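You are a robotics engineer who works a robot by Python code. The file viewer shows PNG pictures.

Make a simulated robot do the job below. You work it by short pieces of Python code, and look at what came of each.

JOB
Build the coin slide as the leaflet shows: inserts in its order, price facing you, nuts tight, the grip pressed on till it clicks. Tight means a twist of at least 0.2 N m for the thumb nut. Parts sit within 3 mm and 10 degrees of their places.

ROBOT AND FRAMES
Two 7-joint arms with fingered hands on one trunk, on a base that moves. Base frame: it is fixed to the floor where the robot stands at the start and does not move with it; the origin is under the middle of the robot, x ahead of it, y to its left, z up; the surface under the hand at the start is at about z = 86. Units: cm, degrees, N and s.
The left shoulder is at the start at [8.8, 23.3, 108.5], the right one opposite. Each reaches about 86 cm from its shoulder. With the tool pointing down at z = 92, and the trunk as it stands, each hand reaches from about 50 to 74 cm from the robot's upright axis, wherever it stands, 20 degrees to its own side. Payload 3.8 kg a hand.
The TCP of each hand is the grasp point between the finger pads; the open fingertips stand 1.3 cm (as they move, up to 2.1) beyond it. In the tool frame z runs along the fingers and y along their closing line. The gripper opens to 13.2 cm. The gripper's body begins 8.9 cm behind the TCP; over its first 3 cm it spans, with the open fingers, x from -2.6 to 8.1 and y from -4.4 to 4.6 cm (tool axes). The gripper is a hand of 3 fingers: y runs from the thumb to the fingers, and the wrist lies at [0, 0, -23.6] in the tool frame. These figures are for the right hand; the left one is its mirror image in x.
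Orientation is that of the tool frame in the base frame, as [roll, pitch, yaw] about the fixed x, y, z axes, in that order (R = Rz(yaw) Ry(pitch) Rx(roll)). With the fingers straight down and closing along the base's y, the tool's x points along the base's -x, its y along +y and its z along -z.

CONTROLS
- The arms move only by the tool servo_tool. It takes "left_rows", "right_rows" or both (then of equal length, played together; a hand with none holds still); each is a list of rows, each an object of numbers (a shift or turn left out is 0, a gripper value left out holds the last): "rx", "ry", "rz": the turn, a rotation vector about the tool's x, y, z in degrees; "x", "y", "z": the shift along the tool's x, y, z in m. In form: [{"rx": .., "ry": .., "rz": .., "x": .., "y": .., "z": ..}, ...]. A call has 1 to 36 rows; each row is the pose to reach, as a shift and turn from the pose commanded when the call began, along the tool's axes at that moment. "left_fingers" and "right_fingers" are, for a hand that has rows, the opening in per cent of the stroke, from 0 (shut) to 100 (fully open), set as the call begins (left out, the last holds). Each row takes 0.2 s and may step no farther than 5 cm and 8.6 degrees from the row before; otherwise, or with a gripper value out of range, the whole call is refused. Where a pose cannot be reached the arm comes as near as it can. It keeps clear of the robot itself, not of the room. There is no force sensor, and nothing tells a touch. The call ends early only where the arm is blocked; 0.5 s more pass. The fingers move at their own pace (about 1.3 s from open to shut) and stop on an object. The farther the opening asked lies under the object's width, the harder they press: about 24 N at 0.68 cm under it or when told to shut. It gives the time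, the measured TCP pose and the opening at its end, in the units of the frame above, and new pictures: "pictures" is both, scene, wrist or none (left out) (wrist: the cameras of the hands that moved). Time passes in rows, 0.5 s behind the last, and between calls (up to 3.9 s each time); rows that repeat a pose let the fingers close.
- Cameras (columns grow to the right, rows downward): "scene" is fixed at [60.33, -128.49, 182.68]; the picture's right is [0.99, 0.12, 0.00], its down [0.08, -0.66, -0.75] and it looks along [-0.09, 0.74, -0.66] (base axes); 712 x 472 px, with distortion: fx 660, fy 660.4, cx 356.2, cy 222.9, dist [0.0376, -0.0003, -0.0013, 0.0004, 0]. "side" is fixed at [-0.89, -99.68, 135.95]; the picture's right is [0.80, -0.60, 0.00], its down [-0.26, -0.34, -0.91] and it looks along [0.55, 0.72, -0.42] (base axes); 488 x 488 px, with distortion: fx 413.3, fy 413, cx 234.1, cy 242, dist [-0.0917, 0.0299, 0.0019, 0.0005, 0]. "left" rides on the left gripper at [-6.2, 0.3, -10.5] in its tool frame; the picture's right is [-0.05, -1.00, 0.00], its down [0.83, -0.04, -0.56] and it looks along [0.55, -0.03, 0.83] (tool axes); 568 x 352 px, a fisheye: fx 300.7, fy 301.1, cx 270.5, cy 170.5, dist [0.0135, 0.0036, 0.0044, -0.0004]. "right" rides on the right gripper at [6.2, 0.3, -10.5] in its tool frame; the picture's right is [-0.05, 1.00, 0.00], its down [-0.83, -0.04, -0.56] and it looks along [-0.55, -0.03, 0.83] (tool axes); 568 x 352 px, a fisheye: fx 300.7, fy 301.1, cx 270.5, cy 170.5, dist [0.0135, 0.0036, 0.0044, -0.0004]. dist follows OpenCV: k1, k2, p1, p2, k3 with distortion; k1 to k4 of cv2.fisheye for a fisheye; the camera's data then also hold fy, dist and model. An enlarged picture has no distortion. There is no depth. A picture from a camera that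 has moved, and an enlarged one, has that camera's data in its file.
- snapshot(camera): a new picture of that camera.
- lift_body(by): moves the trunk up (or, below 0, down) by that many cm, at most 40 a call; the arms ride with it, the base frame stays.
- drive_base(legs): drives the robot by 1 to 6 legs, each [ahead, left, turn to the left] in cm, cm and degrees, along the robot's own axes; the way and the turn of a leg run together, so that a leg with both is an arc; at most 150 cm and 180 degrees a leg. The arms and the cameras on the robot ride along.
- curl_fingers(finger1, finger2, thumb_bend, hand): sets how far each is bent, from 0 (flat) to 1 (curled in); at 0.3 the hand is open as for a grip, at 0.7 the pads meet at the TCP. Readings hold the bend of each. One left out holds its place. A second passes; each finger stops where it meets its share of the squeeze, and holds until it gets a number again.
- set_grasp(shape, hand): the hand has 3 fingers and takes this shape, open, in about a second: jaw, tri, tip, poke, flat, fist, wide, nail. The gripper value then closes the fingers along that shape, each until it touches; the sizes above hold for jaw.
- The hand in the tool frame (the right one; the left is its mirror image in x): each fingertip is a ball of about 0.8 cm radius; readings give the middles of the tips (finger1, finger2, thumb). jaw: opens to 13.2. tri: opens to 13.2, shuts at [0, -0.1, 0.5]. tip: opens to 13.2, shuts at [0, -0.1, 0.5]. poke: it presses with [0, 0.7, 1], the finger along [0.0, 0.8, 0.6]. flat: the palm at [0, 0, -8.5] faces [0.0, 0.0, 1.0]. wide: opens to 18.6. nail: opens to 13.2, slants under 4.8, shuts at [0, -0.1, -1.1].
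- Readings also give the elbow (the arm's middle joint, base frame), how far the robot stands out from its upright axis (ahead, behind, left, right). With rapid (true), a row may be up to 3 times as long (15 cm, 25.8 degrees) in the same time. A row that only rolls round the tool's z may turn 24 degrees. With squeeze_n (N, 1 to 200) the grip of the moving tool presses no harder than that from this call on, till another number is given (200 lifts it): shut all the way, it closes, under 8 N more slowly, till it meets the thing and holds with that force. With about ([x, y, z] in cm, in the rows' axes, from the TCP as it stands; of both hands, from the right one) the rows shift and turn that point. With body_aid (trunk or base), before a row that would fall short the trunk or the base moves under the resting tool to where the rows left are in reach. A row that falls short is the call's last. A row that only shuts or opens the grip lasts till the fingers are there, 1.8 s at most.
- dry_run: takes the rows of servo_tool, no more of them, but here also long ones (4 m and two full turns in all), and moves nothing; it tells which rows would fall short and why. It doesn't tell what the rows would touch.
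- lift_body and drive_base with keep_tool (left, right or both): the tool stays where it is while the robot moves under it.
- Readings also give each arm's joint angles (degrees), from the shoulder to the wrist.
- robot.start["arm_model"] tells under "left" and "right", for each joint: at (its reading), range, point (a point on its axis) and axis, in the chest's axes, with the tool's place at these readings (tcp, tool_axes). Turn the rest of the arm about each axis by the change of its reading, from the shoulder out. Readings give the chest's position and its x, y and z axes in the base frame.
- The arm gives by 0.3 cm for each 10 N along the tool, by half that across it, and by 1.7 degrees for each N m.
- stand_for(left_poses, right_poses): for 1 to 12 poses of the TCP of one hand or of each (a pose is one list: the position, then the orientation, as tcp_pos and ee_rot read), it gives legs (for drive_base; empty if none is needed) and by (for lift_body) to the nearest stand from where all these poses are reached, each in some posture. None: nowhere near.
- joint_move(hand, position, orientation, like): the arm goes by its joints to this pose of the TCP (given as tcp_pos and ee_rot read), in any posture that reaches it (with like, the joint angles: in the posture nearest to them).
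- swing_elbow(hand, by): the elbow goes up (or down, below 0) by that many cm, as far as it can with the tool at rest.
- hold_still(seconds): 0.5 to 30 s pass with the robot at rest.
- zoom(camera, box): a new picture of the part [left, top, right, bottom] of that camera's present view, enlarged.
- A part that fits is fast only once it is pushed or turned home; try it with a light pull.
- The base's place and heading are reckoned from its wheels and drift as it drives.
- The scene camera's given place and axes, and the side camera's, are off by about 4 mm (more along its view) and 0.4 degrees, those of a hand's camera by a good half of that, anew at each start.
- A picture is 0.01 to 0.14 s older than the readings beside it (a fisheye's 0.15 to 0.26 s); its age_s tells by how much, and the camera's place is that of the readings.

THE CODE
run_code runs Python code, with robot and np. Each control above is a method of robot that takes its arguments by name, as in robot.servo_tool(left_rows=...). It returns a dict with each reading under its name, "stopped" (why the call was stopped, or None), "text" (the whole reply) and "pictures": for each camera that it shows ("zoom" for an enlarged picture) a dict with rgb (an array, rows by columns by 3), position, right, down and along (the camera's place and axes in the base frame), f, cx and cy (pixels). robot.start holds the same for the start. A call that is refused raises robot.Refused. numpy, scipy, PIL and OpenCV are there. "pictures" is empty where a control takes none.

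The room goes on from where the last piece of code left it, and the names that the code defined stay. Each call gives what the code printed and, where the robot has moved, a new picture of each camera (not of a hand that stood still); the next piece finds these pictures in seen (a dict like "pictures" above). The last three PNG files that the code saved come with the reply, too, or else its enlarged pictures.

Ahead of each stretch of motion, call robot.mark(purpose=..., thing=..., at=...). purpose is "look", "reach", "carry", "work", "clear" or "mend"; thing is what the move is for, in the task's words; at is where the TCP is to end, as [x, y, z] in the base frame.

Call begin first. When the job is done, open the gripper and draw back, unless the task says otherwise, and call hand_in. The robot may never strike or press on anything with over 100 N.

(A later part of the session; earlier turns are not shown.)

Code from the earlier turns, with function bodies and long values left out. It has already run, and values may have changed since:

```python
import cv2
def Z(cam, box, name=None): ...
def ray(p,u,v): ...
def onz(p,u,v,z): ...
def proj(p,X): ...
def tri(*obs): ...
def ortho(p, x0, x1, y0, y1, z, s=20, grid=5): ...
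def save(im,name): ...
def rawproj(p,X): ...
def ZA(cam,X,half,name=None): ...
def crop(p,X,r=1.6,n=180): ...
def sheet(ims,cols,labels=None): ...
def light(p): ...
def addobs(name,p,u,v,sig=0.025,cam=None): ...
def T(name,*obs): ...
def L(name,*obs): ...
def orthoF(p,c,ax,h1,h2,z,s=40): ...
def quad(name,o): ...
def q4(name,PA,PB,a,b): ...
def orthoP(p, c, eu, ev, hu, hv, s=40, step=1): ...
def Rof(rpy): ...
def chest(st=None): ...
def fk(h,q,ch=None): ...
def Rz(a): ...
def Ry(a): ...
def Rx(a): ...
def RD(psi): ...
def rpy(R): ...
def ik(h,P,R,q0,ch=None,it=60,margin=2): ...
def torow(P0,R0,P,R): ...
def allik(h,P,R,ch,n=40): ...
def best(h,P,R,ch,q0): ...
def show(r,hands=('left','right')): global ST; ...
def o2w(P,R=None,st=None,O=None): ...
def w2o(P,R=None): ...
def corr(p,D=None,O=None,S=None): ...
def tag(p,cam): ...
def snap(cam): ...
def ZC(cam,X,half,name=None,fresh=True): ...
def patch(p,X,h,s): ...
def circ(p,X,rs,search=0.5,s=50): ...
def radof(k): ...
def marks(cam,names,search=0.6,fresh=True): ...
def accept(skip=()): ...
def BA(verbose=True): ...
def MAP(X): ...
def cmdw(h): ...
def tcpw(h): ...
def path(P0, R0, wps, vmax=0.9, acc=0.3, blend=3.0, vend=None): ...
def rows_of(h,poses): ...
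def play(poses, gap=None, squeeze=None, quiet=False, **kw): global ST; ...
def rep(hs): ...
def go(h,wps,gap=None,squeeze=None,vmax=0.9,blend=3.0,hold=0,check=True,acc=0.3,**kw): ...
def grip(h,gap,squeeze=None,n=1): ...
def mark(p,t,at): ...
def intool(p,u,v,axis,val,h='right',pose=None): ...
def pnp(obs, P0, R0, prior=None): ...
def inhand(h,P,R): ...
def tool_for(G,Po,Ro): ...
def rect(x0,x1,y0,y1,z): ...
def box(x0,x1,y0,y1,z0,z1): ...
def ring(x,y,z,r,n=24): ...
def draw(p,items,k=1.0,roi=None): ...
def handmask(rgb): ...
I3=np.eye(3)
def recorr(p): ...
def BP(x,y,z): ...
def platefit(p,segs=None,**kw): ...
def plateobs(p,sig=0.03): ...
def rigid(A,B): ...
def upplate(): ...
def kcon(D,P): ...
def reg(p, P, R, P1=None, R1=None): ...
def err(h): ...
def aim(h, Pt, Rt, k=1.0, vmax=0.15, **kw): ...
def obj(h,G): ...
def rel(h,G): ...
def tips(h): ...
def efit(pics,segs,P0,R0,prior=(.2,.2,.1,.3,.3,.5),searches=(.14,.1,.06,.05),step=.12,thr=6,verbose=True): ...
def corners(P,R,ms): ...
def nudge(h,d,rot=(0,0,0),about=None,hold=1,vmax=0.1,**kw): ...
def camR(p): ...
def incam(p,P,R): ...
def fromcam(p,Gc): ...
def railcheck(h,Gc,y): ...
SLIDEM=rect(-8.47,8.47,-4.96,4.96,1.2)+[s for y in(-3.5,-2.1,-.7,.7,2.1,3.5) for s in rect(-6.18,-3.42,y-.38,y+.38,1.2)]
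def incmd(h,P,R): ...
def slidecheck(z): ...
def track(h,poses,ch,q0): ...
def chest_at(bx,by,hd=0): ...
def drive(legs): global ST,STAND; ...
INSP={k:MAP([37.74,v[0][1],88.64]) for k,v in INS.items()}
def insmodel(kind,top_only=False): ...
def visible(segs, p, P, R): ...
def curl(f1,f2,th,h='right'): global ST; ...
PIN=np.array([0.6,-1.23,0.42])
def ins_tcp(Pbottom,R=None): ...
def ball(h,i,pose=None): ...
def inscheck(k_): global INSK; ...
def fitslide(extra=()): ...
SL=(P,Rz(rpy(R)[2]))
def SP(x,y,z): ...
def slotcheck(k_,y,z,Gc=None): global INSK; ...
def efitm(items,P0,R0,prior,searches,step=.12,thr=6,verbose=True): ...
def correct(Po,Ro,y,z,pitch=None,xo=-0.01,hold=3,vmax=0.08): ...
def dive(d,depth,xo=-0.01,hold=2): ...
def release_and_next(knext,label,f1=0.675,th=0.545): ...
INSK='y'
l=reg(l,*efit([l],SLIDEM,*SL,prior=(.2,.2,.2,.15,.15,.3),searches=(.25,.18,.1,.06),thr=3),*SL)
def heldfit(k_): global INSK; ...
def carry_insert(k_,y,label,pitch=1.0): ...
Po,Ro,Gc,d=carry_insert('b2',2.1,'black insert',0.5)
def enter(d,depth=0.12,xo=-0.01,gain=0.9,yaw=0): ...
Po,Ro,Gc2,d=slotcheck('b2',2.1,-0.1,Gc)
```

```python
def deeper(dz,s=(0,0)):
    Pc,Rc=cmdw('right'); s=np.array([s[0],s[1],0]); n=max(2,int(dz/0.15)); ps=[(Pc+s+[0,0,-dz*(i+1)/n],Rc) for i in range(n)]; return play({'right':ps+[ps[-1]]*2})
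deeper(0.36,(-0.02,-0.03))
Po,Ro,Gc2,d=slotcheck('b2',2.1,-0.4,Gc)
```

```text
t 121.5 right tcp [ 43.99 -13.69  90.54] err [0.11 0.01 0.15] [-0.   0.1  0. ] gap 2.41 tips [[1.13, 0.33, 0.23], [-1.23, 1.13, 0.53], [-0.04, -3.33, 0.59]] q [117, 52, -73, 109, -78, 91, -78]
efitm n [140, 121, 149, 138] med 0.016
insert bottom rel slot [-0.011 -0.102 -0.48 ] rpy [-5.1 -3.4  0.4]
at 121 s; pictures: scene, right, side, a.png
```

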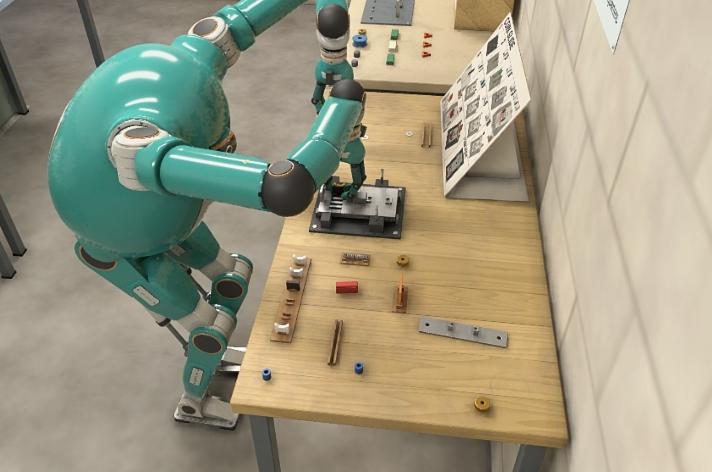

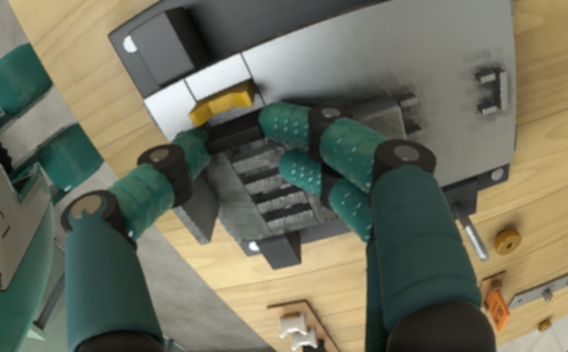

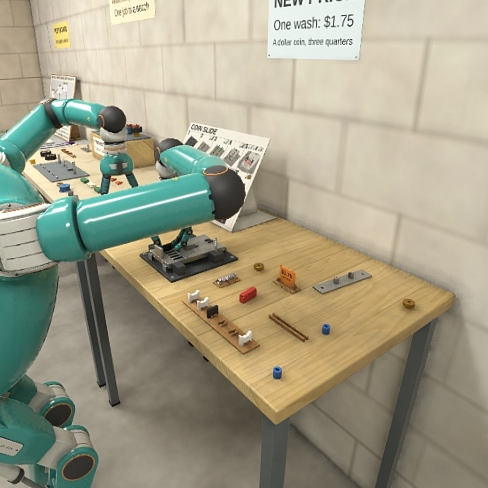

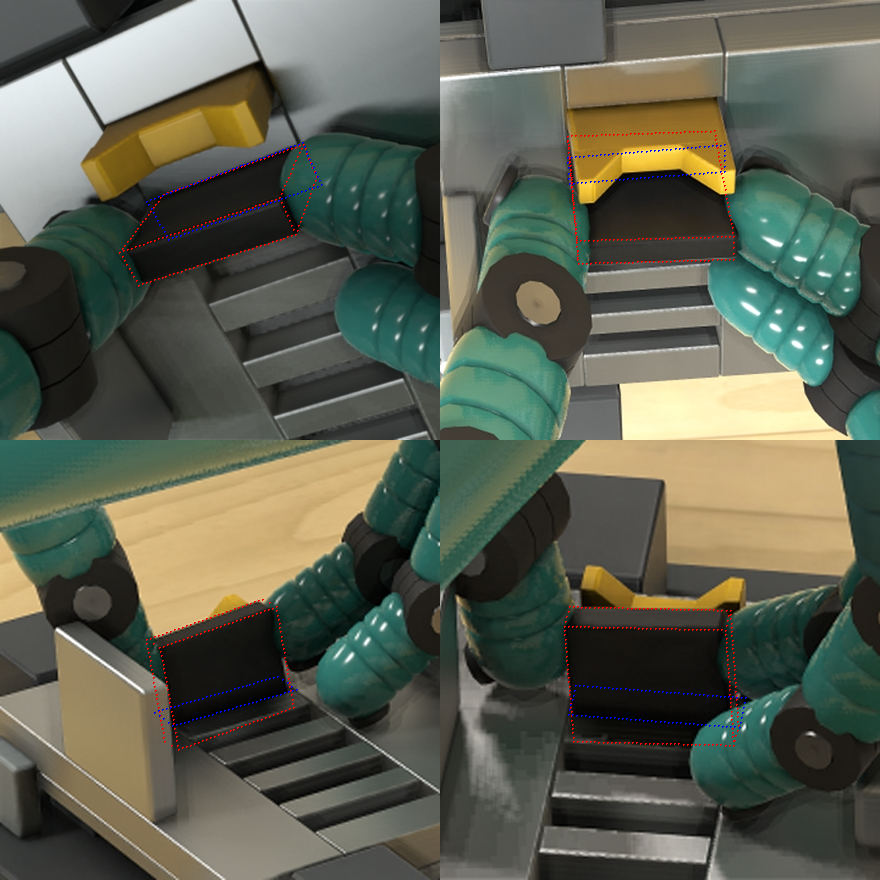

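```python
BI=np.array([0.05,-0.03,0.12]); HG=1.9
Pv=release_and_next('w3','white insert',f1=0.685,th=0.545)
def seated(items,name='b.png'):
    global INSK
    l=ZC('left',SP(-4.8,0,1),28); l=reg(l,*efit([l],SLIDEM,*SL,prior=(.2,.2,.2,.15,.15,.3),searches=(.25,.18,.1,.06),thr=3,verbose=False),*SL); a=ZC('scene',SP(-4.8,0,1),26)
    out=[]
    for p in(l,a):
        its=[]
        for k_,y in items: INSK=k_; its.append(([s for s in visible(insmodel(k_),p,SP(-4.8,y,-0.9),SL[1]) if min(s[0][2],s[1][2])>1],SP(-4.8,y,-0.9),SL[1],(255,0,0)))
        out.append(draw(p,its,400/p['rgb'].shape[0]))
    save(np.hstack(out),name)
seated([('y',3.5),('b',2.1)])
```

```text
t 122.8 right tcp [ 43.7  -13.62  90.46] err [-0.19  0.08  0.07] [-0.  -0.2  0.2] gap 3.56 tips [[1.18, 1.09, 0.39], [-1.23, 1.13, 0.53], [-0.07, -3.79, 0.6]] q [117, 52, -73, 110, -78, 91, -78]
  bend [0.69, 0.68, 0.55] None
t 126.5 right tcp [ 38.6  -52.78  88.86] err [-0.05  0.06  0.31] [ 0.1 -0.1  0.1] gap 3.32 tips [[1.22, 1.07, 0.64], [-1.18, 1.2, 0.63], [-0.01, -3.54, 0.43]] q [97, 117, -75, 118, -75, 79, -139]
efit d [-0.112  0.21  -0.026] rot [-0.53 -0.    0.15] n 279 of 314 med 0.021
thumb [-2.38 -0.02  2.1 ] f1 [ 2.39 -0.2   1.9 ] f2 [ 1.81 -2.53  1.91]
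at 127 s; pictures: scene, right, side, a.png, b.png
```

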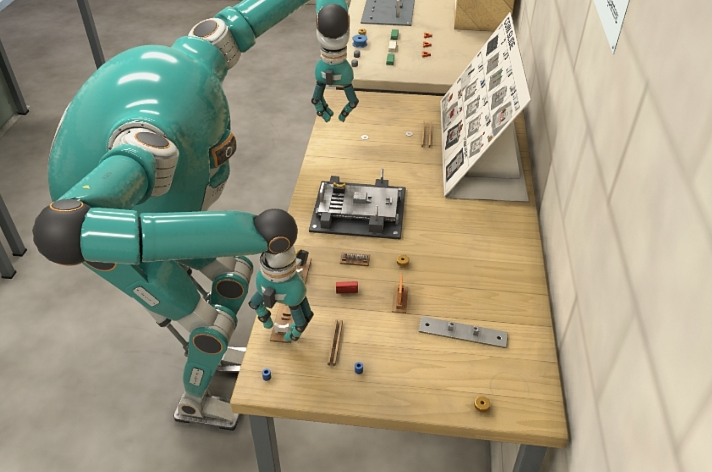

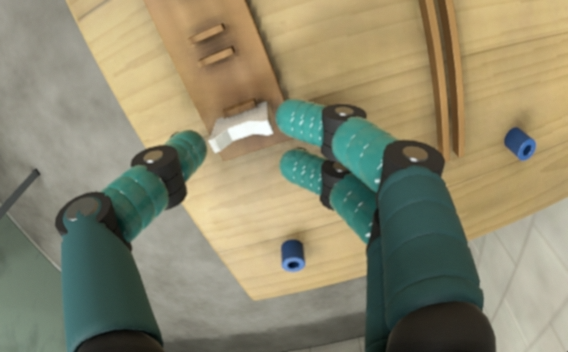

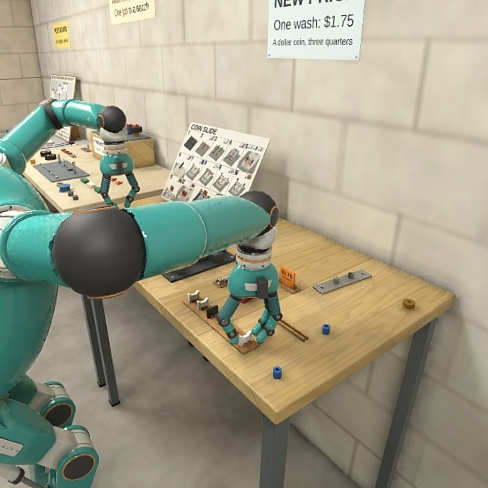

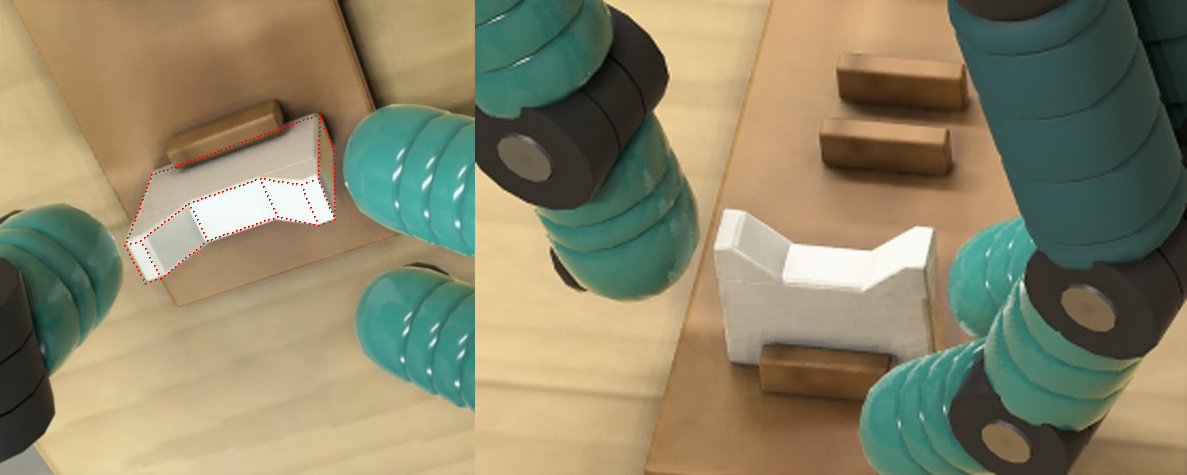

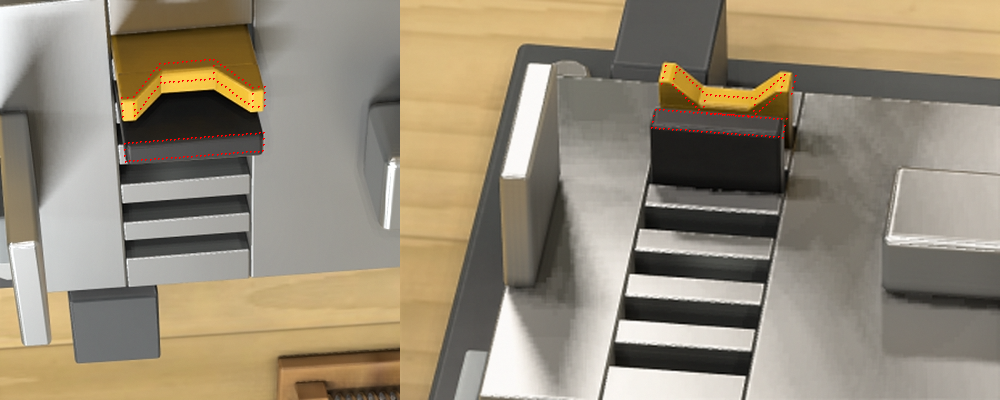

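```python
nudge('right',[0,0.11,-0.1],hold=0)
curl(0.72,0.70,0.582)
Pv=inscheck('w3')
if abs(ball('right',2)[1]-Pv[1])<0.2 and abs(ball('right',0)[1]-Pv[1])<0.2:
    P,R,Gc=heldfit('w3'); print(R.T@(ball('right',2)-P),R.T@(ball('right',0)-P),R.T@(ball('right',1)-P))
```

```text
t 126.9 right tcp [ 38.65 -52.76  88.72] err [-0.   -0.03  0.27] [-0.  -0.1  0. ] gap 3.32 tips [[1.22, 1.07, 0.64], [-1.18, 1.2, 0.63], [-0.01, -3.54, 0.43]] q [97, 117, -75, 118, -75, 79, -139]
t 128.0 right tcp [ 38.63 -52.76  88.72] err [-0.02 -0.03  0.27] [ 0.1 -0.1  0.1] gap 2.33 tips [[1.24, 0.67, 0.41], [-1.14, 0.8, 0.45], [0.08, -2.88, 0.46]] q [97, 117, -75, 118, -75, 79, -139]
  bend [0.71, 0.7, 0.58] None
efit d [ 0.103 -0.024 -0.007] rot [-0.31  0.01  0.23] n 153 of 314 med 0.028
thumb [-1.9   0.13  1.91] f1 [1.83 0.19 1.97] f2 [ 1.25 -2.12  1.93]
efitm n [182, 156, 176] med 0.021
held [ 0.12 -0.07  0.07] [-2.5  0.7  1.4]
[-1.944  0.14   1.818] [1.79  0.108 1.922] [ 1.158 -2.186  1.771]
at 128 s; pictures: scene, right, side, a.png
```

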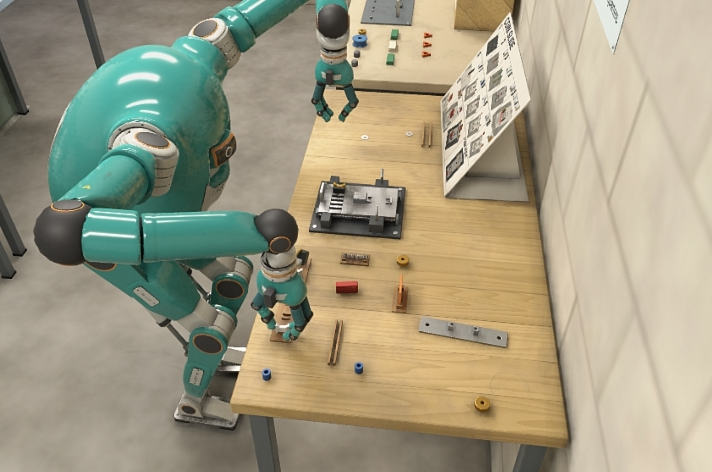

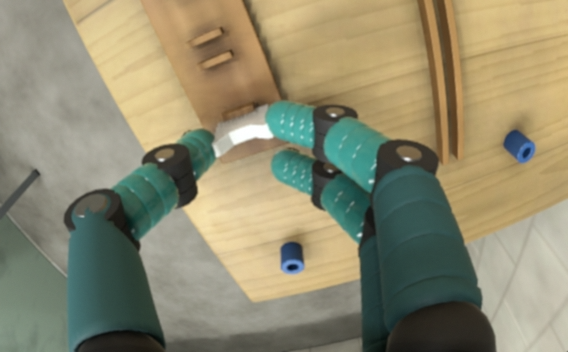

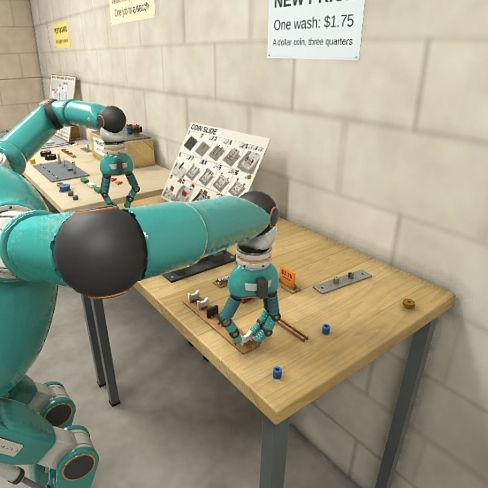

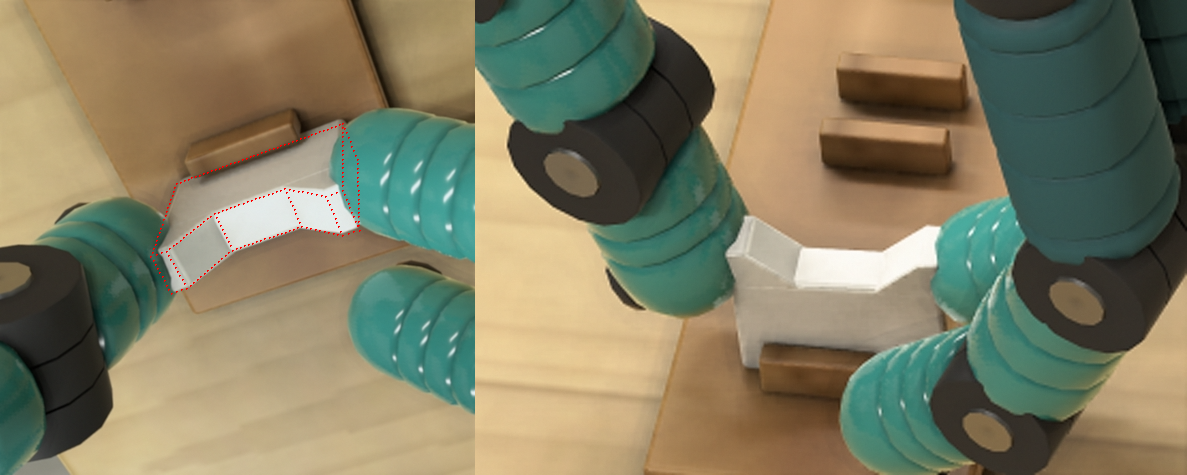

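```python
def carry_insert(k_,y,label,pitch=1.0):
    P,R,Gc=heldfit(k_); G=incmd('right',P,R)
    Pc,Rc=cmdw('right'); Pt,Rt=tool_for(G,SP(-4.8-0.03,y+0.12,0.5),SL[1]@Ry(pitch)@Rx(rpy(R)[0])@Rz(-1.0))
    mark('carry',label,Pt-[0,0,1])
    go('right',[(Pc+[0,0,1.2],Rc,0.2),(Pc+[0.5,1,6.5],Rc),(Pt+[0,-0.7,4.4],Rt),(Pt+[0,0,2],Rt,0.4),(Pt,Rt,0.2)],blend=1.5,hold=3)
    return slotcheck(k_,y,0.5,Gc)
Po,Ro,Gc,d=carry_insert('w3',0.7,'white insert',2.5)
```

```text
efitm n [179, 155, 175] med 0.021
held [ 0.12 -0.07  0.07] [-2.7  0.7  1.1]
t 132.1 right tcp [ 43.83 -14.89  91.26] err [ 0.1  -0.03 -0.08] [-0.2 -0.   0.2] gap 2.29 tips [[1.19, 0.78, 0.37], [-1.14, 0.8, 0.45], [-0.06, -2.83, 0.39]] q [117, 54, -72, 111, -78, 93, -77]
efitm n [178, 145, 139, 146] med 0.021
insert bottom rel slot [0.064 0.267 0.18 ] rpy [ 1.3  5.1 -0.3]
at 132 s; pictures: scene, right, side, a.png
```

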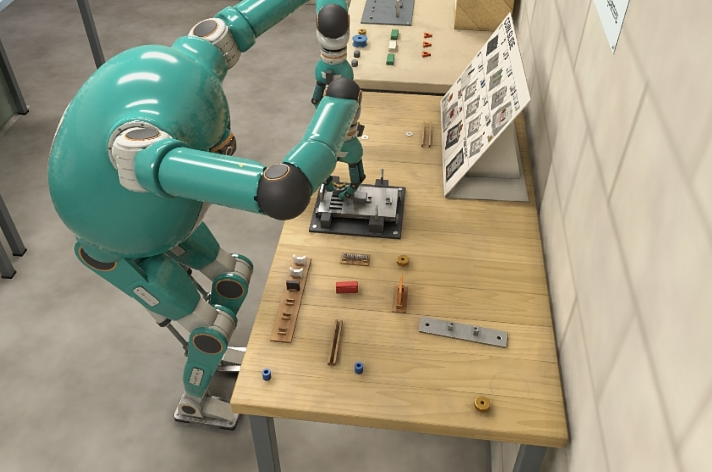

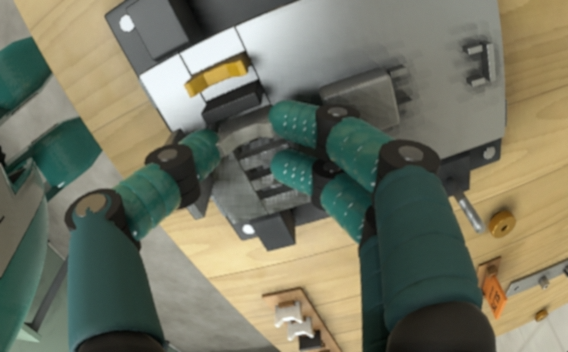

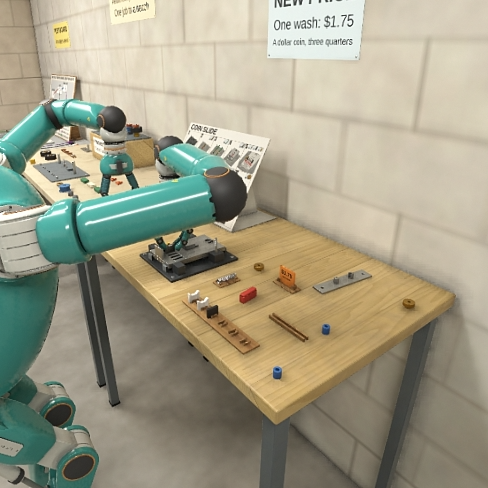

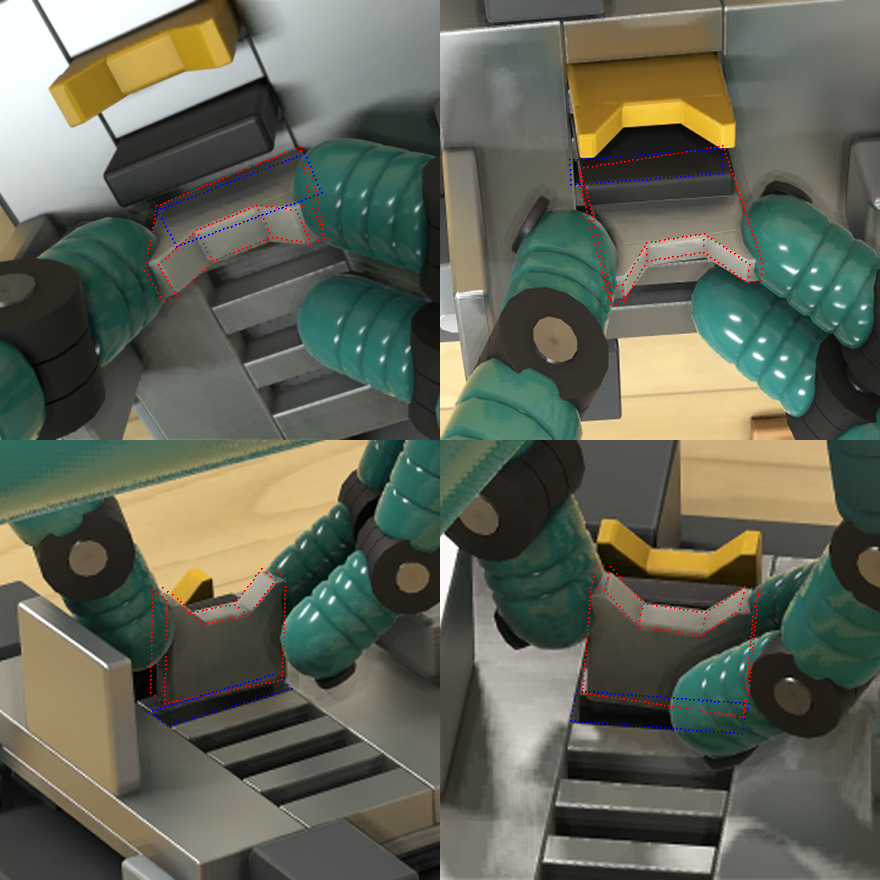

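```python
nudge('right',[-0.07,-0.25,0.0],hold=3)
Po,Ro,Gc,d=slotcheck('w3',0.7,0.2,Gc)
```

```text
t 133.0 right tcp [ 43.79 -15.09  91.16] err [ 0.13  0.02 -0.18] [-0.2 -0.   0.2] gap 2.29 tips [[1.19, 0.78, 0.37], [-1.14, 0.8, 0.45], [-0.06, -2.83, 0.39]] q [117, 55, -71, 112, -78, 93, -78]
efitm n [175, 147, 164, 152] med 0.021
insert bottom rel slot [ 0.085 -0.074  0.188] rpy [ 0.8  3.3 -0.2]
at 133 s; pictures: scene, right, side, a.png
```

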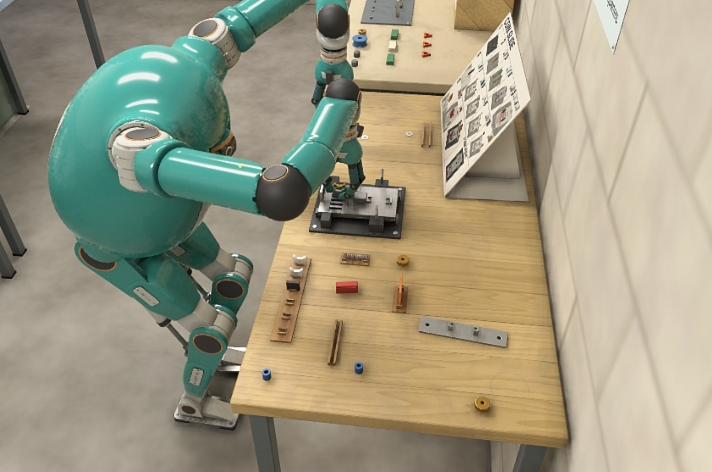

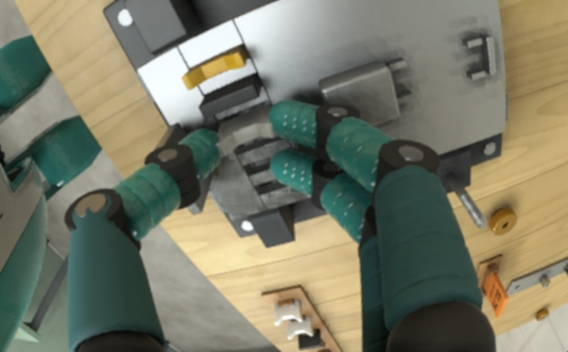

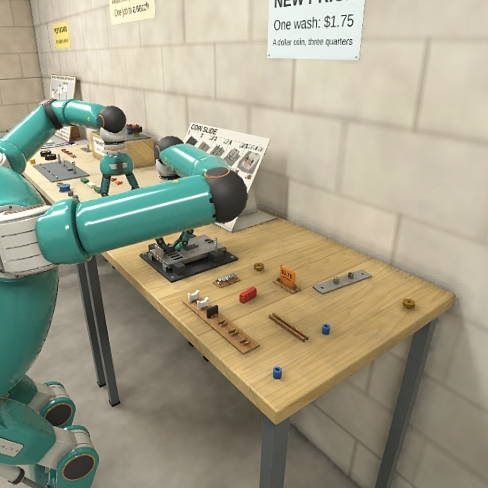

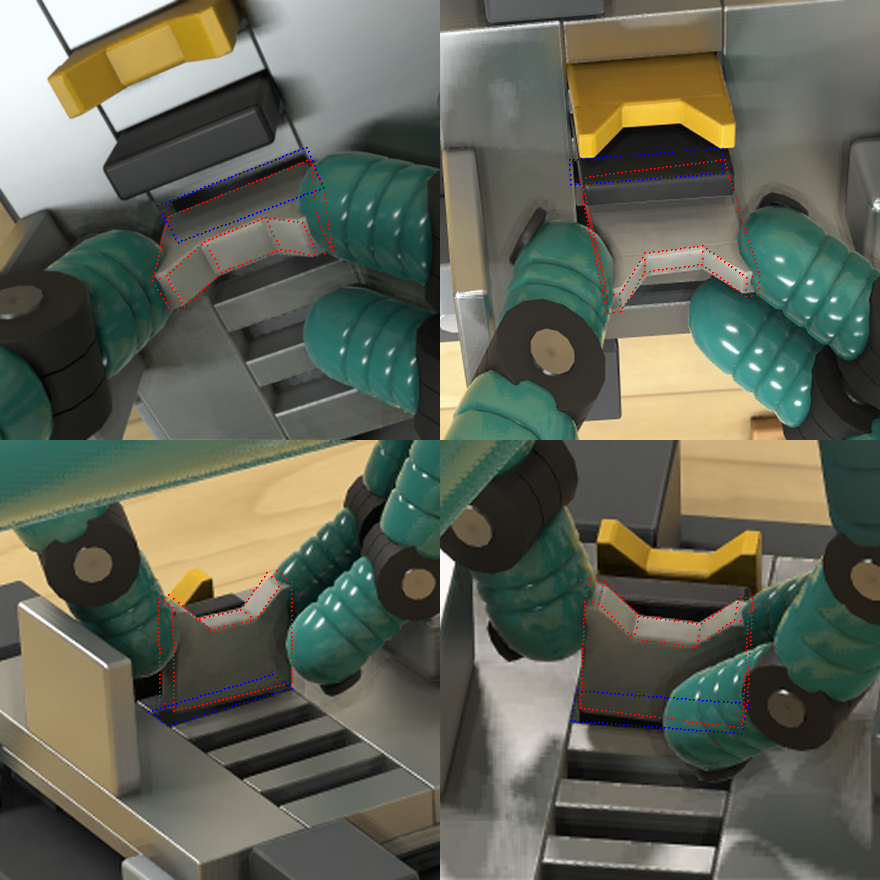

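```python
def enter(d,depth=0.15,xo=-0.01,gain=0.85,yaw=0):
    Pc,Rc=cmdw('right'); s=SL[1]@np.array([xo-d[0],-d[1],0])*gain
    if yaw: Q=Rz(yaw); piv=Pc+Rc@PIN; Pc=piv+Q@(Pc-piv); Rc=Q@Rc
    zs=[-max(d[2]-0.25,0)*0.6,-max(d[2]-0.18,0),-(d[2]-0.03),-(d[2]+depth)]
    ps=[(Pc+s+[0,0,z],Rc) for z in zs]; return play({'right':ps+[ps[-1]]*3})
enter(d)
Po,Ro,Gc2,d=slotcheck('w3',0.7,-0.1,Gc)
```

```text
t 134.9 right tcp [ 44.08 -15.11  91.16] err [ 0.5  -0.06  0.16] [-0.2  0.1  0.1] gap 2.42 tips [[1.2, 0.56, 0.43], [-1.14, 0.8, 0.45], [0.01, -3.09, 0.65]] q [117, 55, -71, 112, -78, 93, -78]
efitm n [168, 145, 171, 144] med 0.019
insert bottom rel slot [ 0.073 -0.317  0.071] rpy [-7.1 -0.1 -1. ]
at 135 s; pictures: scene, side, a.png
```

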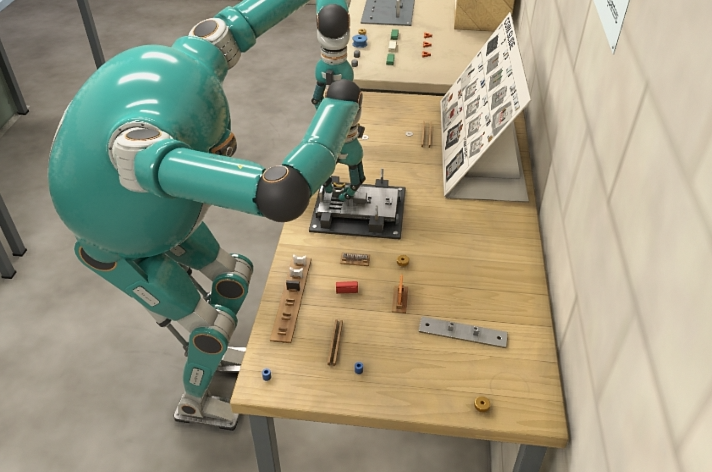

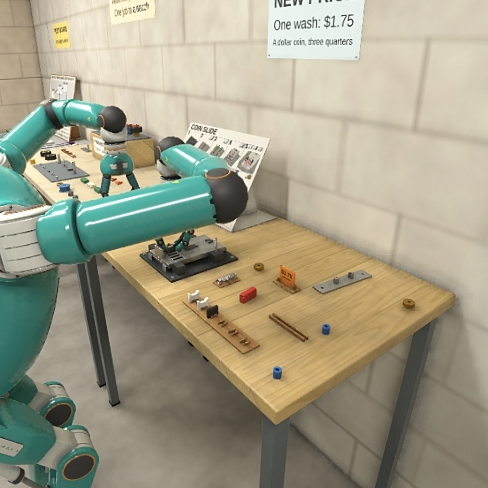

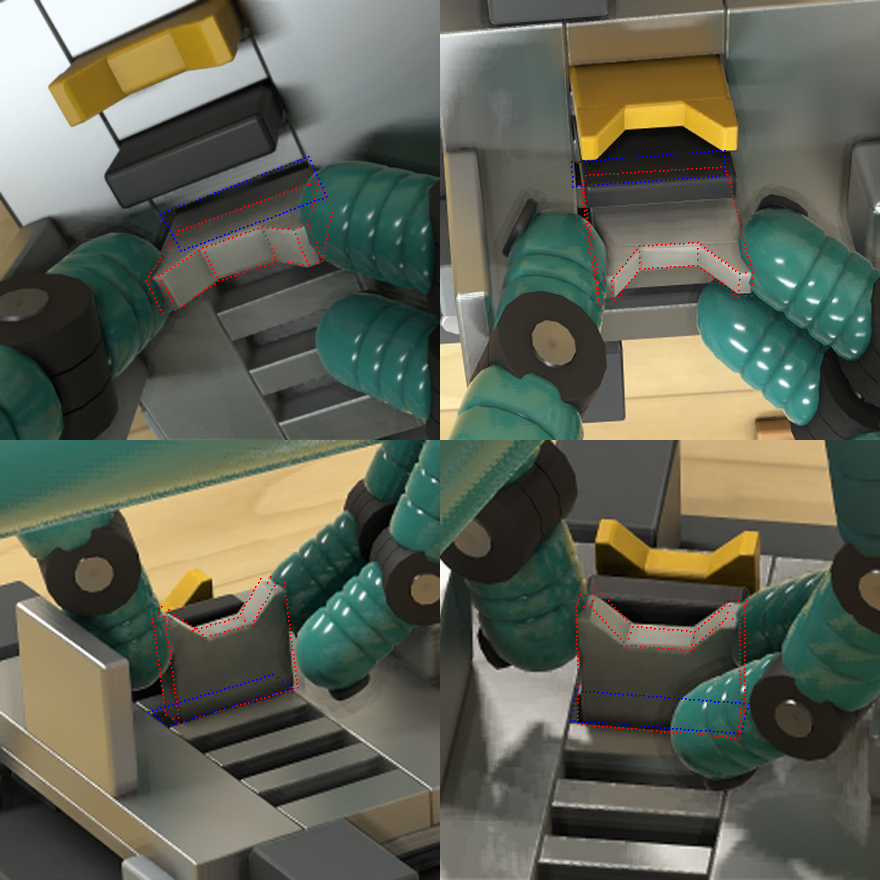

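```python
X=SP(-4.8,0.7,0.6)
c=ZC('right',X,55); b=ZC('side',X,10); a=ZC('scene',X,14)
save(np.hstack([cv2.resize(c['rgb'],(475,475)),b['rgb'][:475],a['rgb'][:,100:600]]),'a.png')
```

```text
at 135 s; pictures: a.png
```

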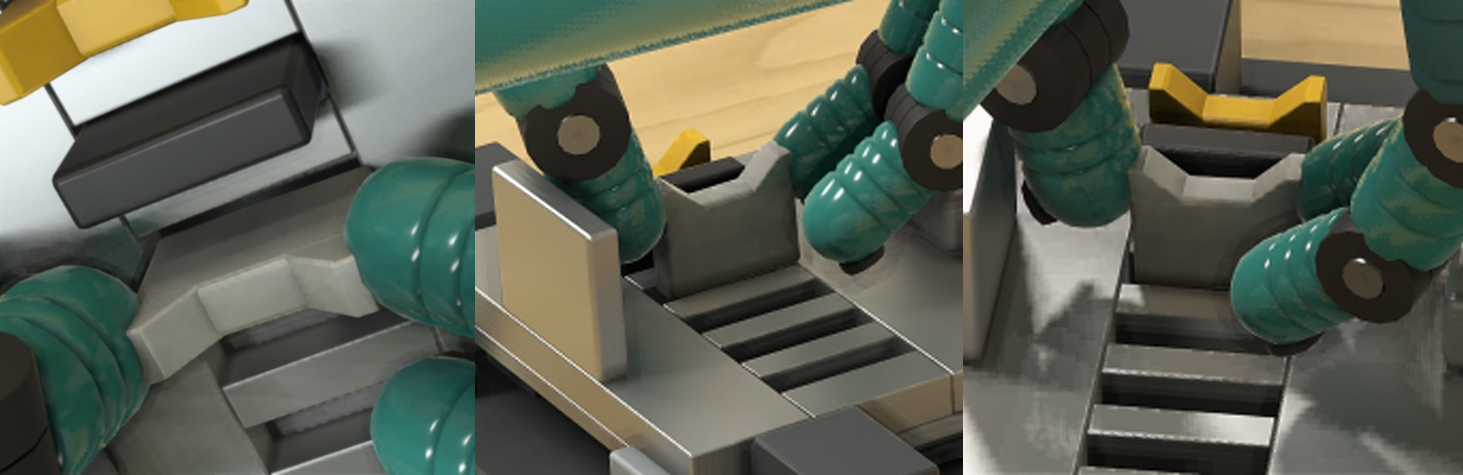

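```python
SLOTS=SLIDEM+[([x,-4.96,1.2],[x,4.96,1.2]) for x in(-6.2,-3.42)]
cw=ZC('right',X,90); c2=reg(c,*efit([cw],SLOTS,*SL,prior=(.3,.3,.2,.15,.15,.3),searches=(.25,.18,.1,.06,.05),thr=3),*SL); k=568/475
Po,Ro=pnp([(c2,[-1.3,.3,0],161*k,236*k),(c2,[1.3,.3,0],370*k,170*k),(c2,[-1.3,.3,2.2],130*k,328*k),(c2,[-1.3,-.3,2.2],153*k,385*k),(c2,[-.5,.3,1.55],198*k,287*k),(c2,[-.5,-.3,1.55],219*k,332*k),(c2,[.5,.3,1.55],289*k,257*k),(c2,[.5,-.3,1.55],300*k,302*k),
 (b,[-1.3,-.3,0],196,299),(b,[-1.3,.3,0],179,285),(b,[1.3,-.3,0],324,263),(b,[1.3,-.3,2.2],315,152),(b,[1.3,.3,2.2],301,141),(a,[-1.3,-.3,0],283,284),(a,[-1.3,.3,2.2],290,146),(a,[-.5,-.3,1.55],333,198),(a,[.5,-.3,1.55],399,203)],SP(-4.8,.7,0),I3)
d=SL[1].T@(Po-SP(-4.8,.7,0)); print(d); Gc=incam(c2,Po,Ro)
P,R,a_,b_=fitslide()
save(np.hstack([draw(p,[(visible(insmodel('w'),p,Po,Ro),Po,Ro,(255,0,0)),(SLOTS,*SL,(0,0,255))],475/p['rgb'].shape[0]) for p in(c2,b,a)]),'a.png')
```

```text
efit d [0.08  0.04  0.102] rot [ 0.   -0.    0.17] n 326 of 958 med 0.011
pnp [ 43.07 -14.32  88.82] rpy [-0.5 -0.2 -1.7] res [0.05 0.08 0.12 0.06 0.09 0.1  0.1  0.17 0.01 0.04 0.08 0.1  0.08 0.13 0.21 0.13 0.13]
[ 0.167 -0.091 -0.017]
efit d [-0.042 -0.031 -0.038] rot [ 0.11 -0.04 -0.01] n 890 of 1588 med 0.011
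slide [-0.078  0.017  0.971] [ 0.11 -0.04 -0.11]
at 135 s; pictures: a.png
```

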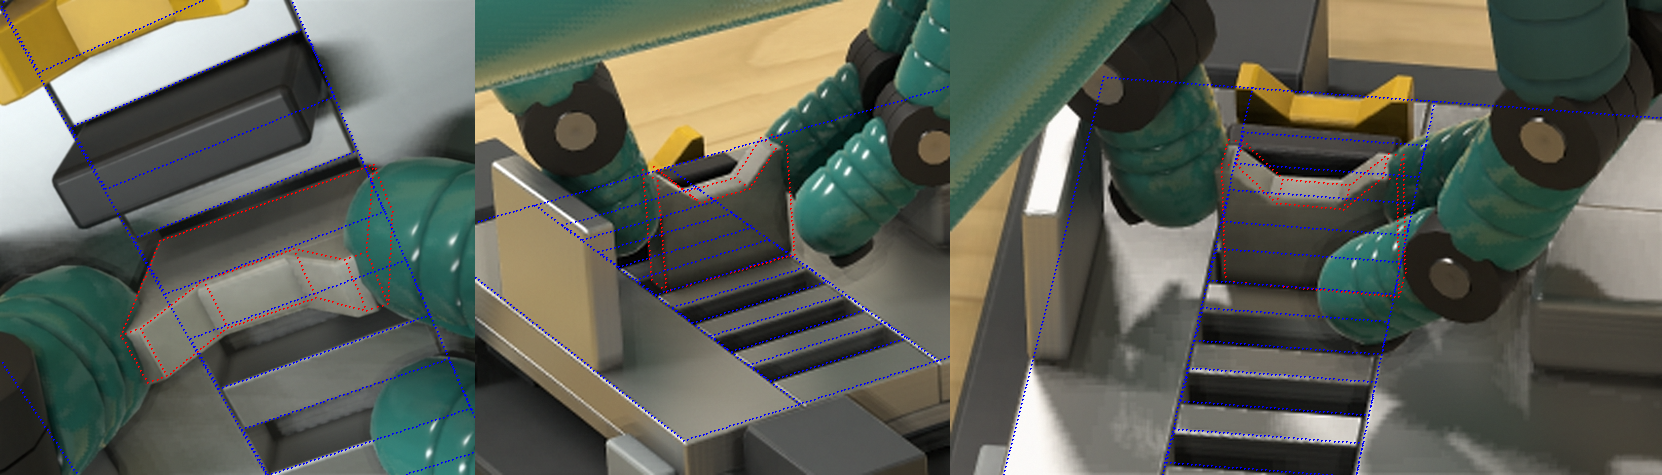

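```python
SL=(P,Rz(rpy(R)[2]))
mark('mend','white insert',cmdw('right')[0])
Pc,Rc=cmdw('right')
play({'right':[(Pc+[0,0,0.2],Rc),(Pc+[-0.03,0.03,0.3],Rc),(Pc+[-0.06,0.06,0.3],Rc),(Pc+[-0.06,0.06,0.25],Rc)]+[(Pc+[-0.06,0.06,0.25],Rc)]*3})
_old=insmodel
def insmodel(kind):
    if kind[0]=='b': prof=[(-1.3,0),(-1.3,2.2),(1.3,2.2),(1.3,0)]
    elif kind[0]=='w': prof=[(-1.3,0),(-1.3,2.2),(-1.08,2.2),(-0.46,1.5),(0.46,1.5),(1.08,2.2),(1.3,2.2),(1.3,0)]
    else: prof=[(-1.3,0),(-1.3,2.2),(-1.08,2.2),(-0.5,1.55),(0.5,1.55),(1.08,2.2),(1.3,2.2),(1.3,0)]
    S=[]
    for y in(-.29,.29):
        pts=[[x,y,z] for x,z in prof]; S+=list(zip(pts,pts[1:]+pts[:1]))
    S+=[([x,-.29,z],[x,.29,z]) for x,z in prof]; return S
Po,Ro,Gc,d=slotcheck('w3',0.7,0.1,Gc)
```

```text
t 136.4 right tcp [ 43.88 -15.24  91.3 ] err [ 0.36 -0.25  0.05] [-0.2  0.1 -0.1] gap 2.36 tips [[1.2, 0.56, 0.43], [-1.14, 0.8, 0.45], [0.01, -3.09, 0.65]] q [117, 55, -71, 112, -78, 93, -77]
efitm n [161, 163, 157, 134] med 0.019
insert bottom rel slot [ 0.077 -0.22   0.229] rpy [-6.9 -1.  -1.7]
at 136 s; pictures: scene, side, a.png
```

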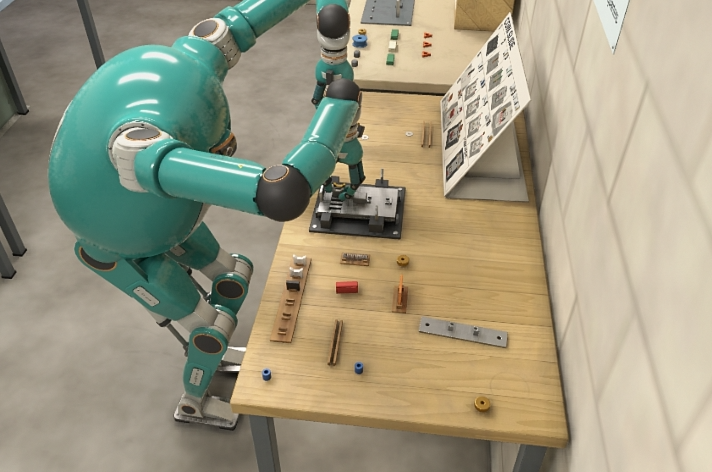

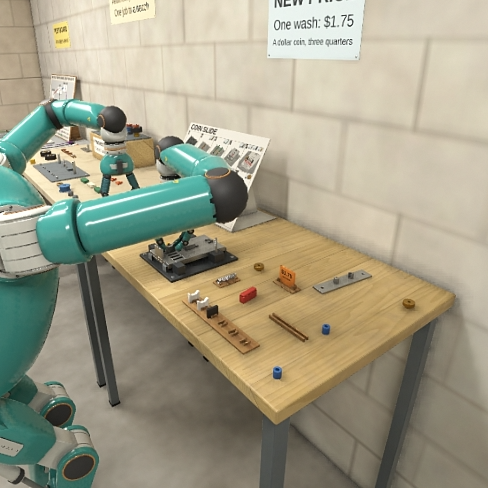

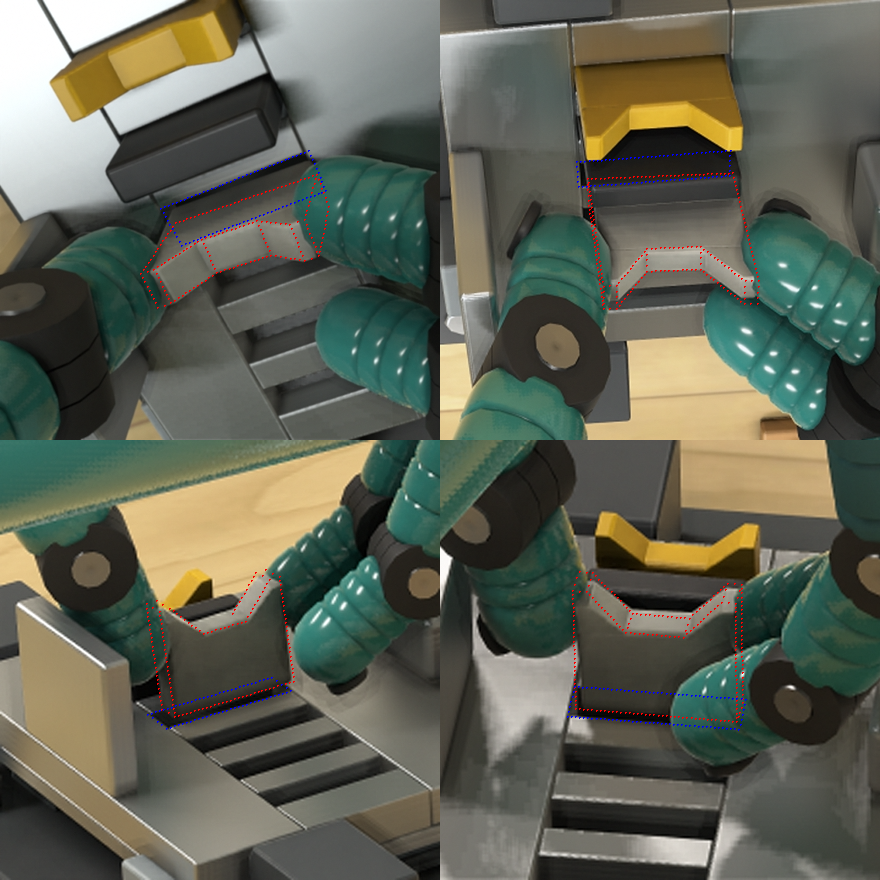

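```python
def bottomviews(y):
    X=SP(-4.8,y,0.3)
    c=ZC('right',X,45); cw=ZC('right',X,90,fresh=False); c2=reg(c,*efit([cw],SLOTS,*SL,prior=(.3,.3,.2,.15,.15,.3),searches=(.25,.18,.1,.06,.05),thr=3,verbose=False),*SL)
    b=ZC('side',X,8); a=ZC('scene',X,11)
    ps=[crop(p,X,2.0,480) for p in(c2,b,a)]
    def gam(im): return (255*(im/255.)**0.7).astype(np.uint8)
    ims=[]
    for p in ps:
        q=dict(p); q['rgb']=gam(p['rgb']); ims.append(draw(q,[(rect(-6.18,-3.42,y-.38,y+.38,1.2),*SL,(0,0,255))]))
    save(np.hstack(ims),'a.png'); return ps
V=bottomviews(0.7)
```

```text
at 136 s; pictures: a.png
```

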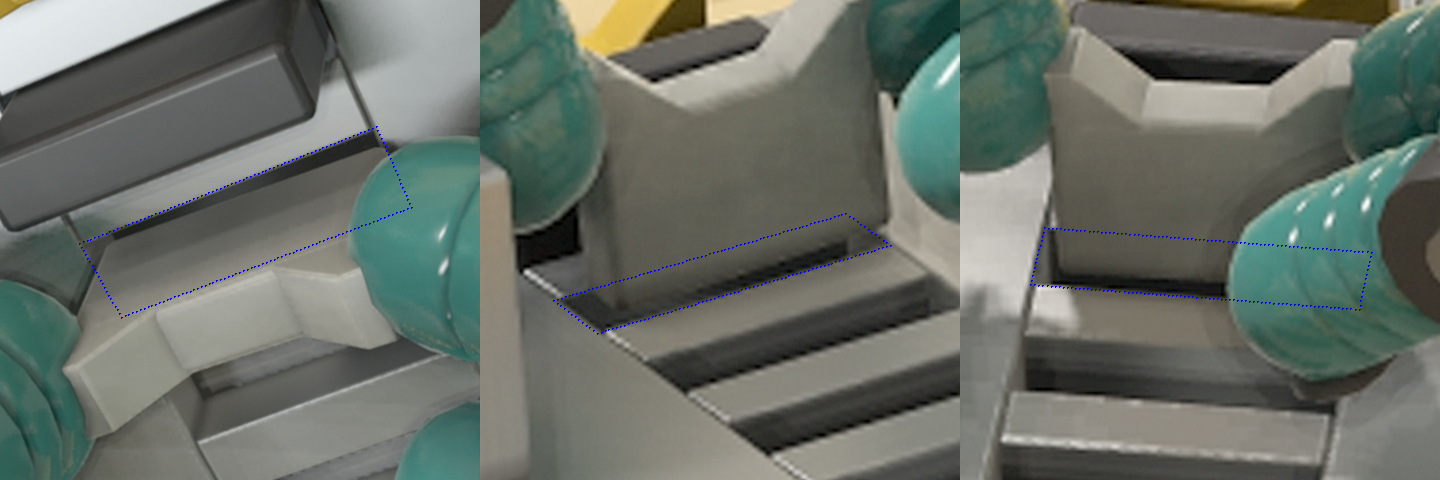

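```python
def botfit(V,y,pts):
    ms=[(0,[-1.28,.28,0]),(0,[1.28,.28,0]),(1,[-1.28,-.28,0]),(1,[-1.28,.28,0]),(1,[1.28,-.28,0]),(2,[-1.28,-.28,0])]
    Po,Ro=pnp([(V[i],m,q[0]-480*i,q[1]) for (i,m),q in zip(ms,pts) if q],SP(-4.8,y,0.2),SL[1],prior=(1,1,1,3,5,5))
    d=SL[1].T@(Po-SP(-4.8,y,0)); print('bottom rel slot',d.round(3)); return Po,Ro,d
Po,Ro,d=botfit(V,0.7,[(108,243),(380,147),(617,313),(589,290),(888,224),(1059,275)])
```

```text
pnp [ 43.   -14.27  88.91] rpy [-0.  -2.4 -0.6] res [0.02 0.05 0.02 0.04 0.01 0.01]
bottom rel slot [ 0.138 -0.01   0.108]
at 136 s; pictures: none, as the robot has not moved
```

```python
Pc,Rc=cmdw('right')
play({'right':[(Pc+[-0.16,0.01,0],Rc),(Pc+[-0.16,0.01,0],Rc),(Pc+[-0.17,0.01,-0.1],Rc),(Pc+[-0.18,0.01,-0.25],Rc)]+[(Pc+[-0.18,0.01,-0.25],Rc)]*3})
V=bottomviews(0.7)
```

```text
t 138.0 right tcp [ 43.72 -15.01  91.1 ] err [ 0.38 -0.03  0.1 ] [-0.1  0.  -0. ] gap 2.29 tips [[1.27, 0.69, 0.41], [-1.14, 0.8, 0.45], [-0.02, -2.86, 0.56]] q [117, 55, -71, 112, -78, 93, -77]
at 138 s; pictures: scene, side, a.png
```

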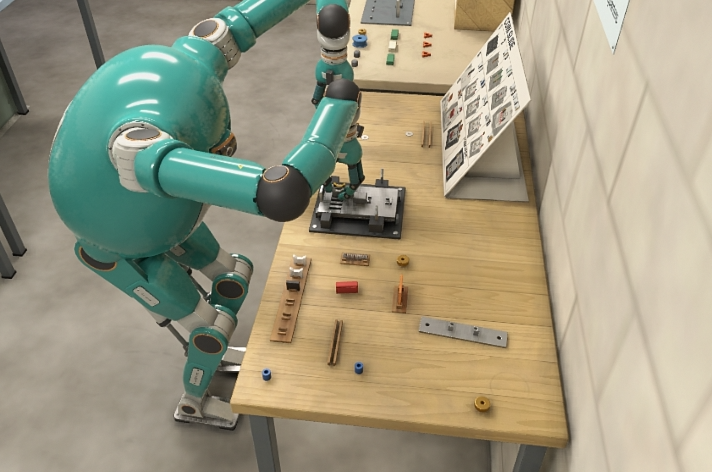

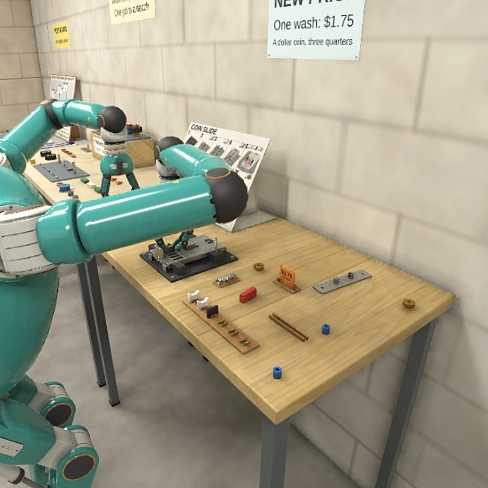

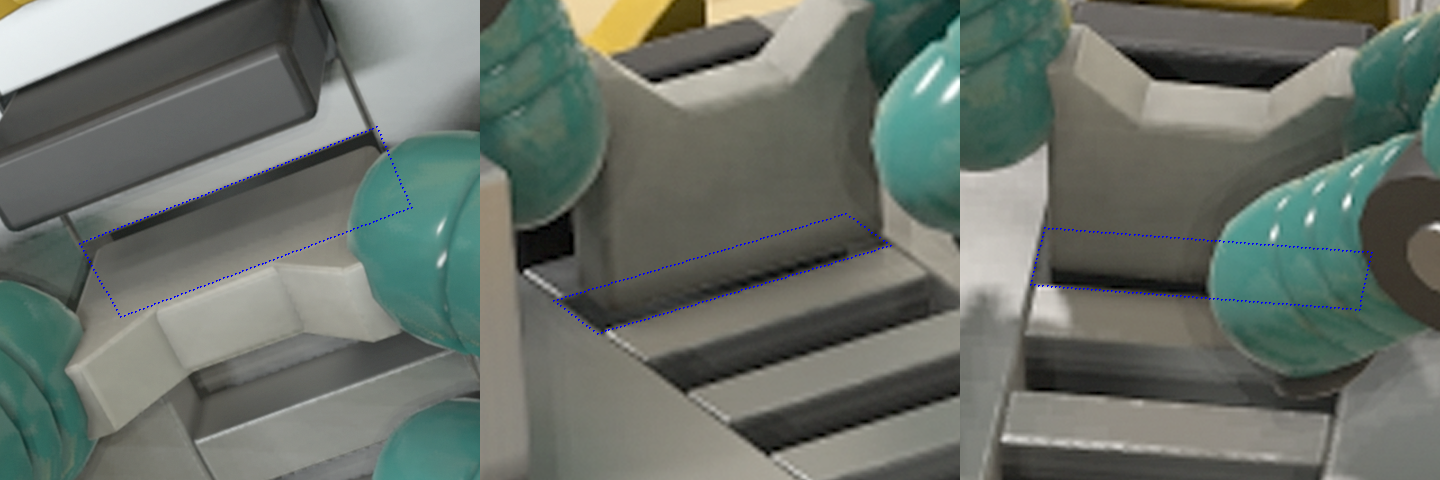

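```python
nudge('right',[0.14,0.0,0.38],(0,5,0),about=SP(-4.8+0.07,0.7,0.08),hold=3,vmax=0.25)
V=bottomviews(0.7)
```

```text
t 139.5 right tcp [ 44.03 -15.04  91.28] err [ 0.36 -0.06 -0.03] [-0.1 -0.3 -0.1] gap 2.4 tips [[1.19, 0.5, 0.32], [-1.14, 0.8, 0.45], [-0.05, -3.21, 0.46]] q [118, 54, -72, 108, -74, 94, -80]
at 140 s; pictures: scene, right, side, a.png
```

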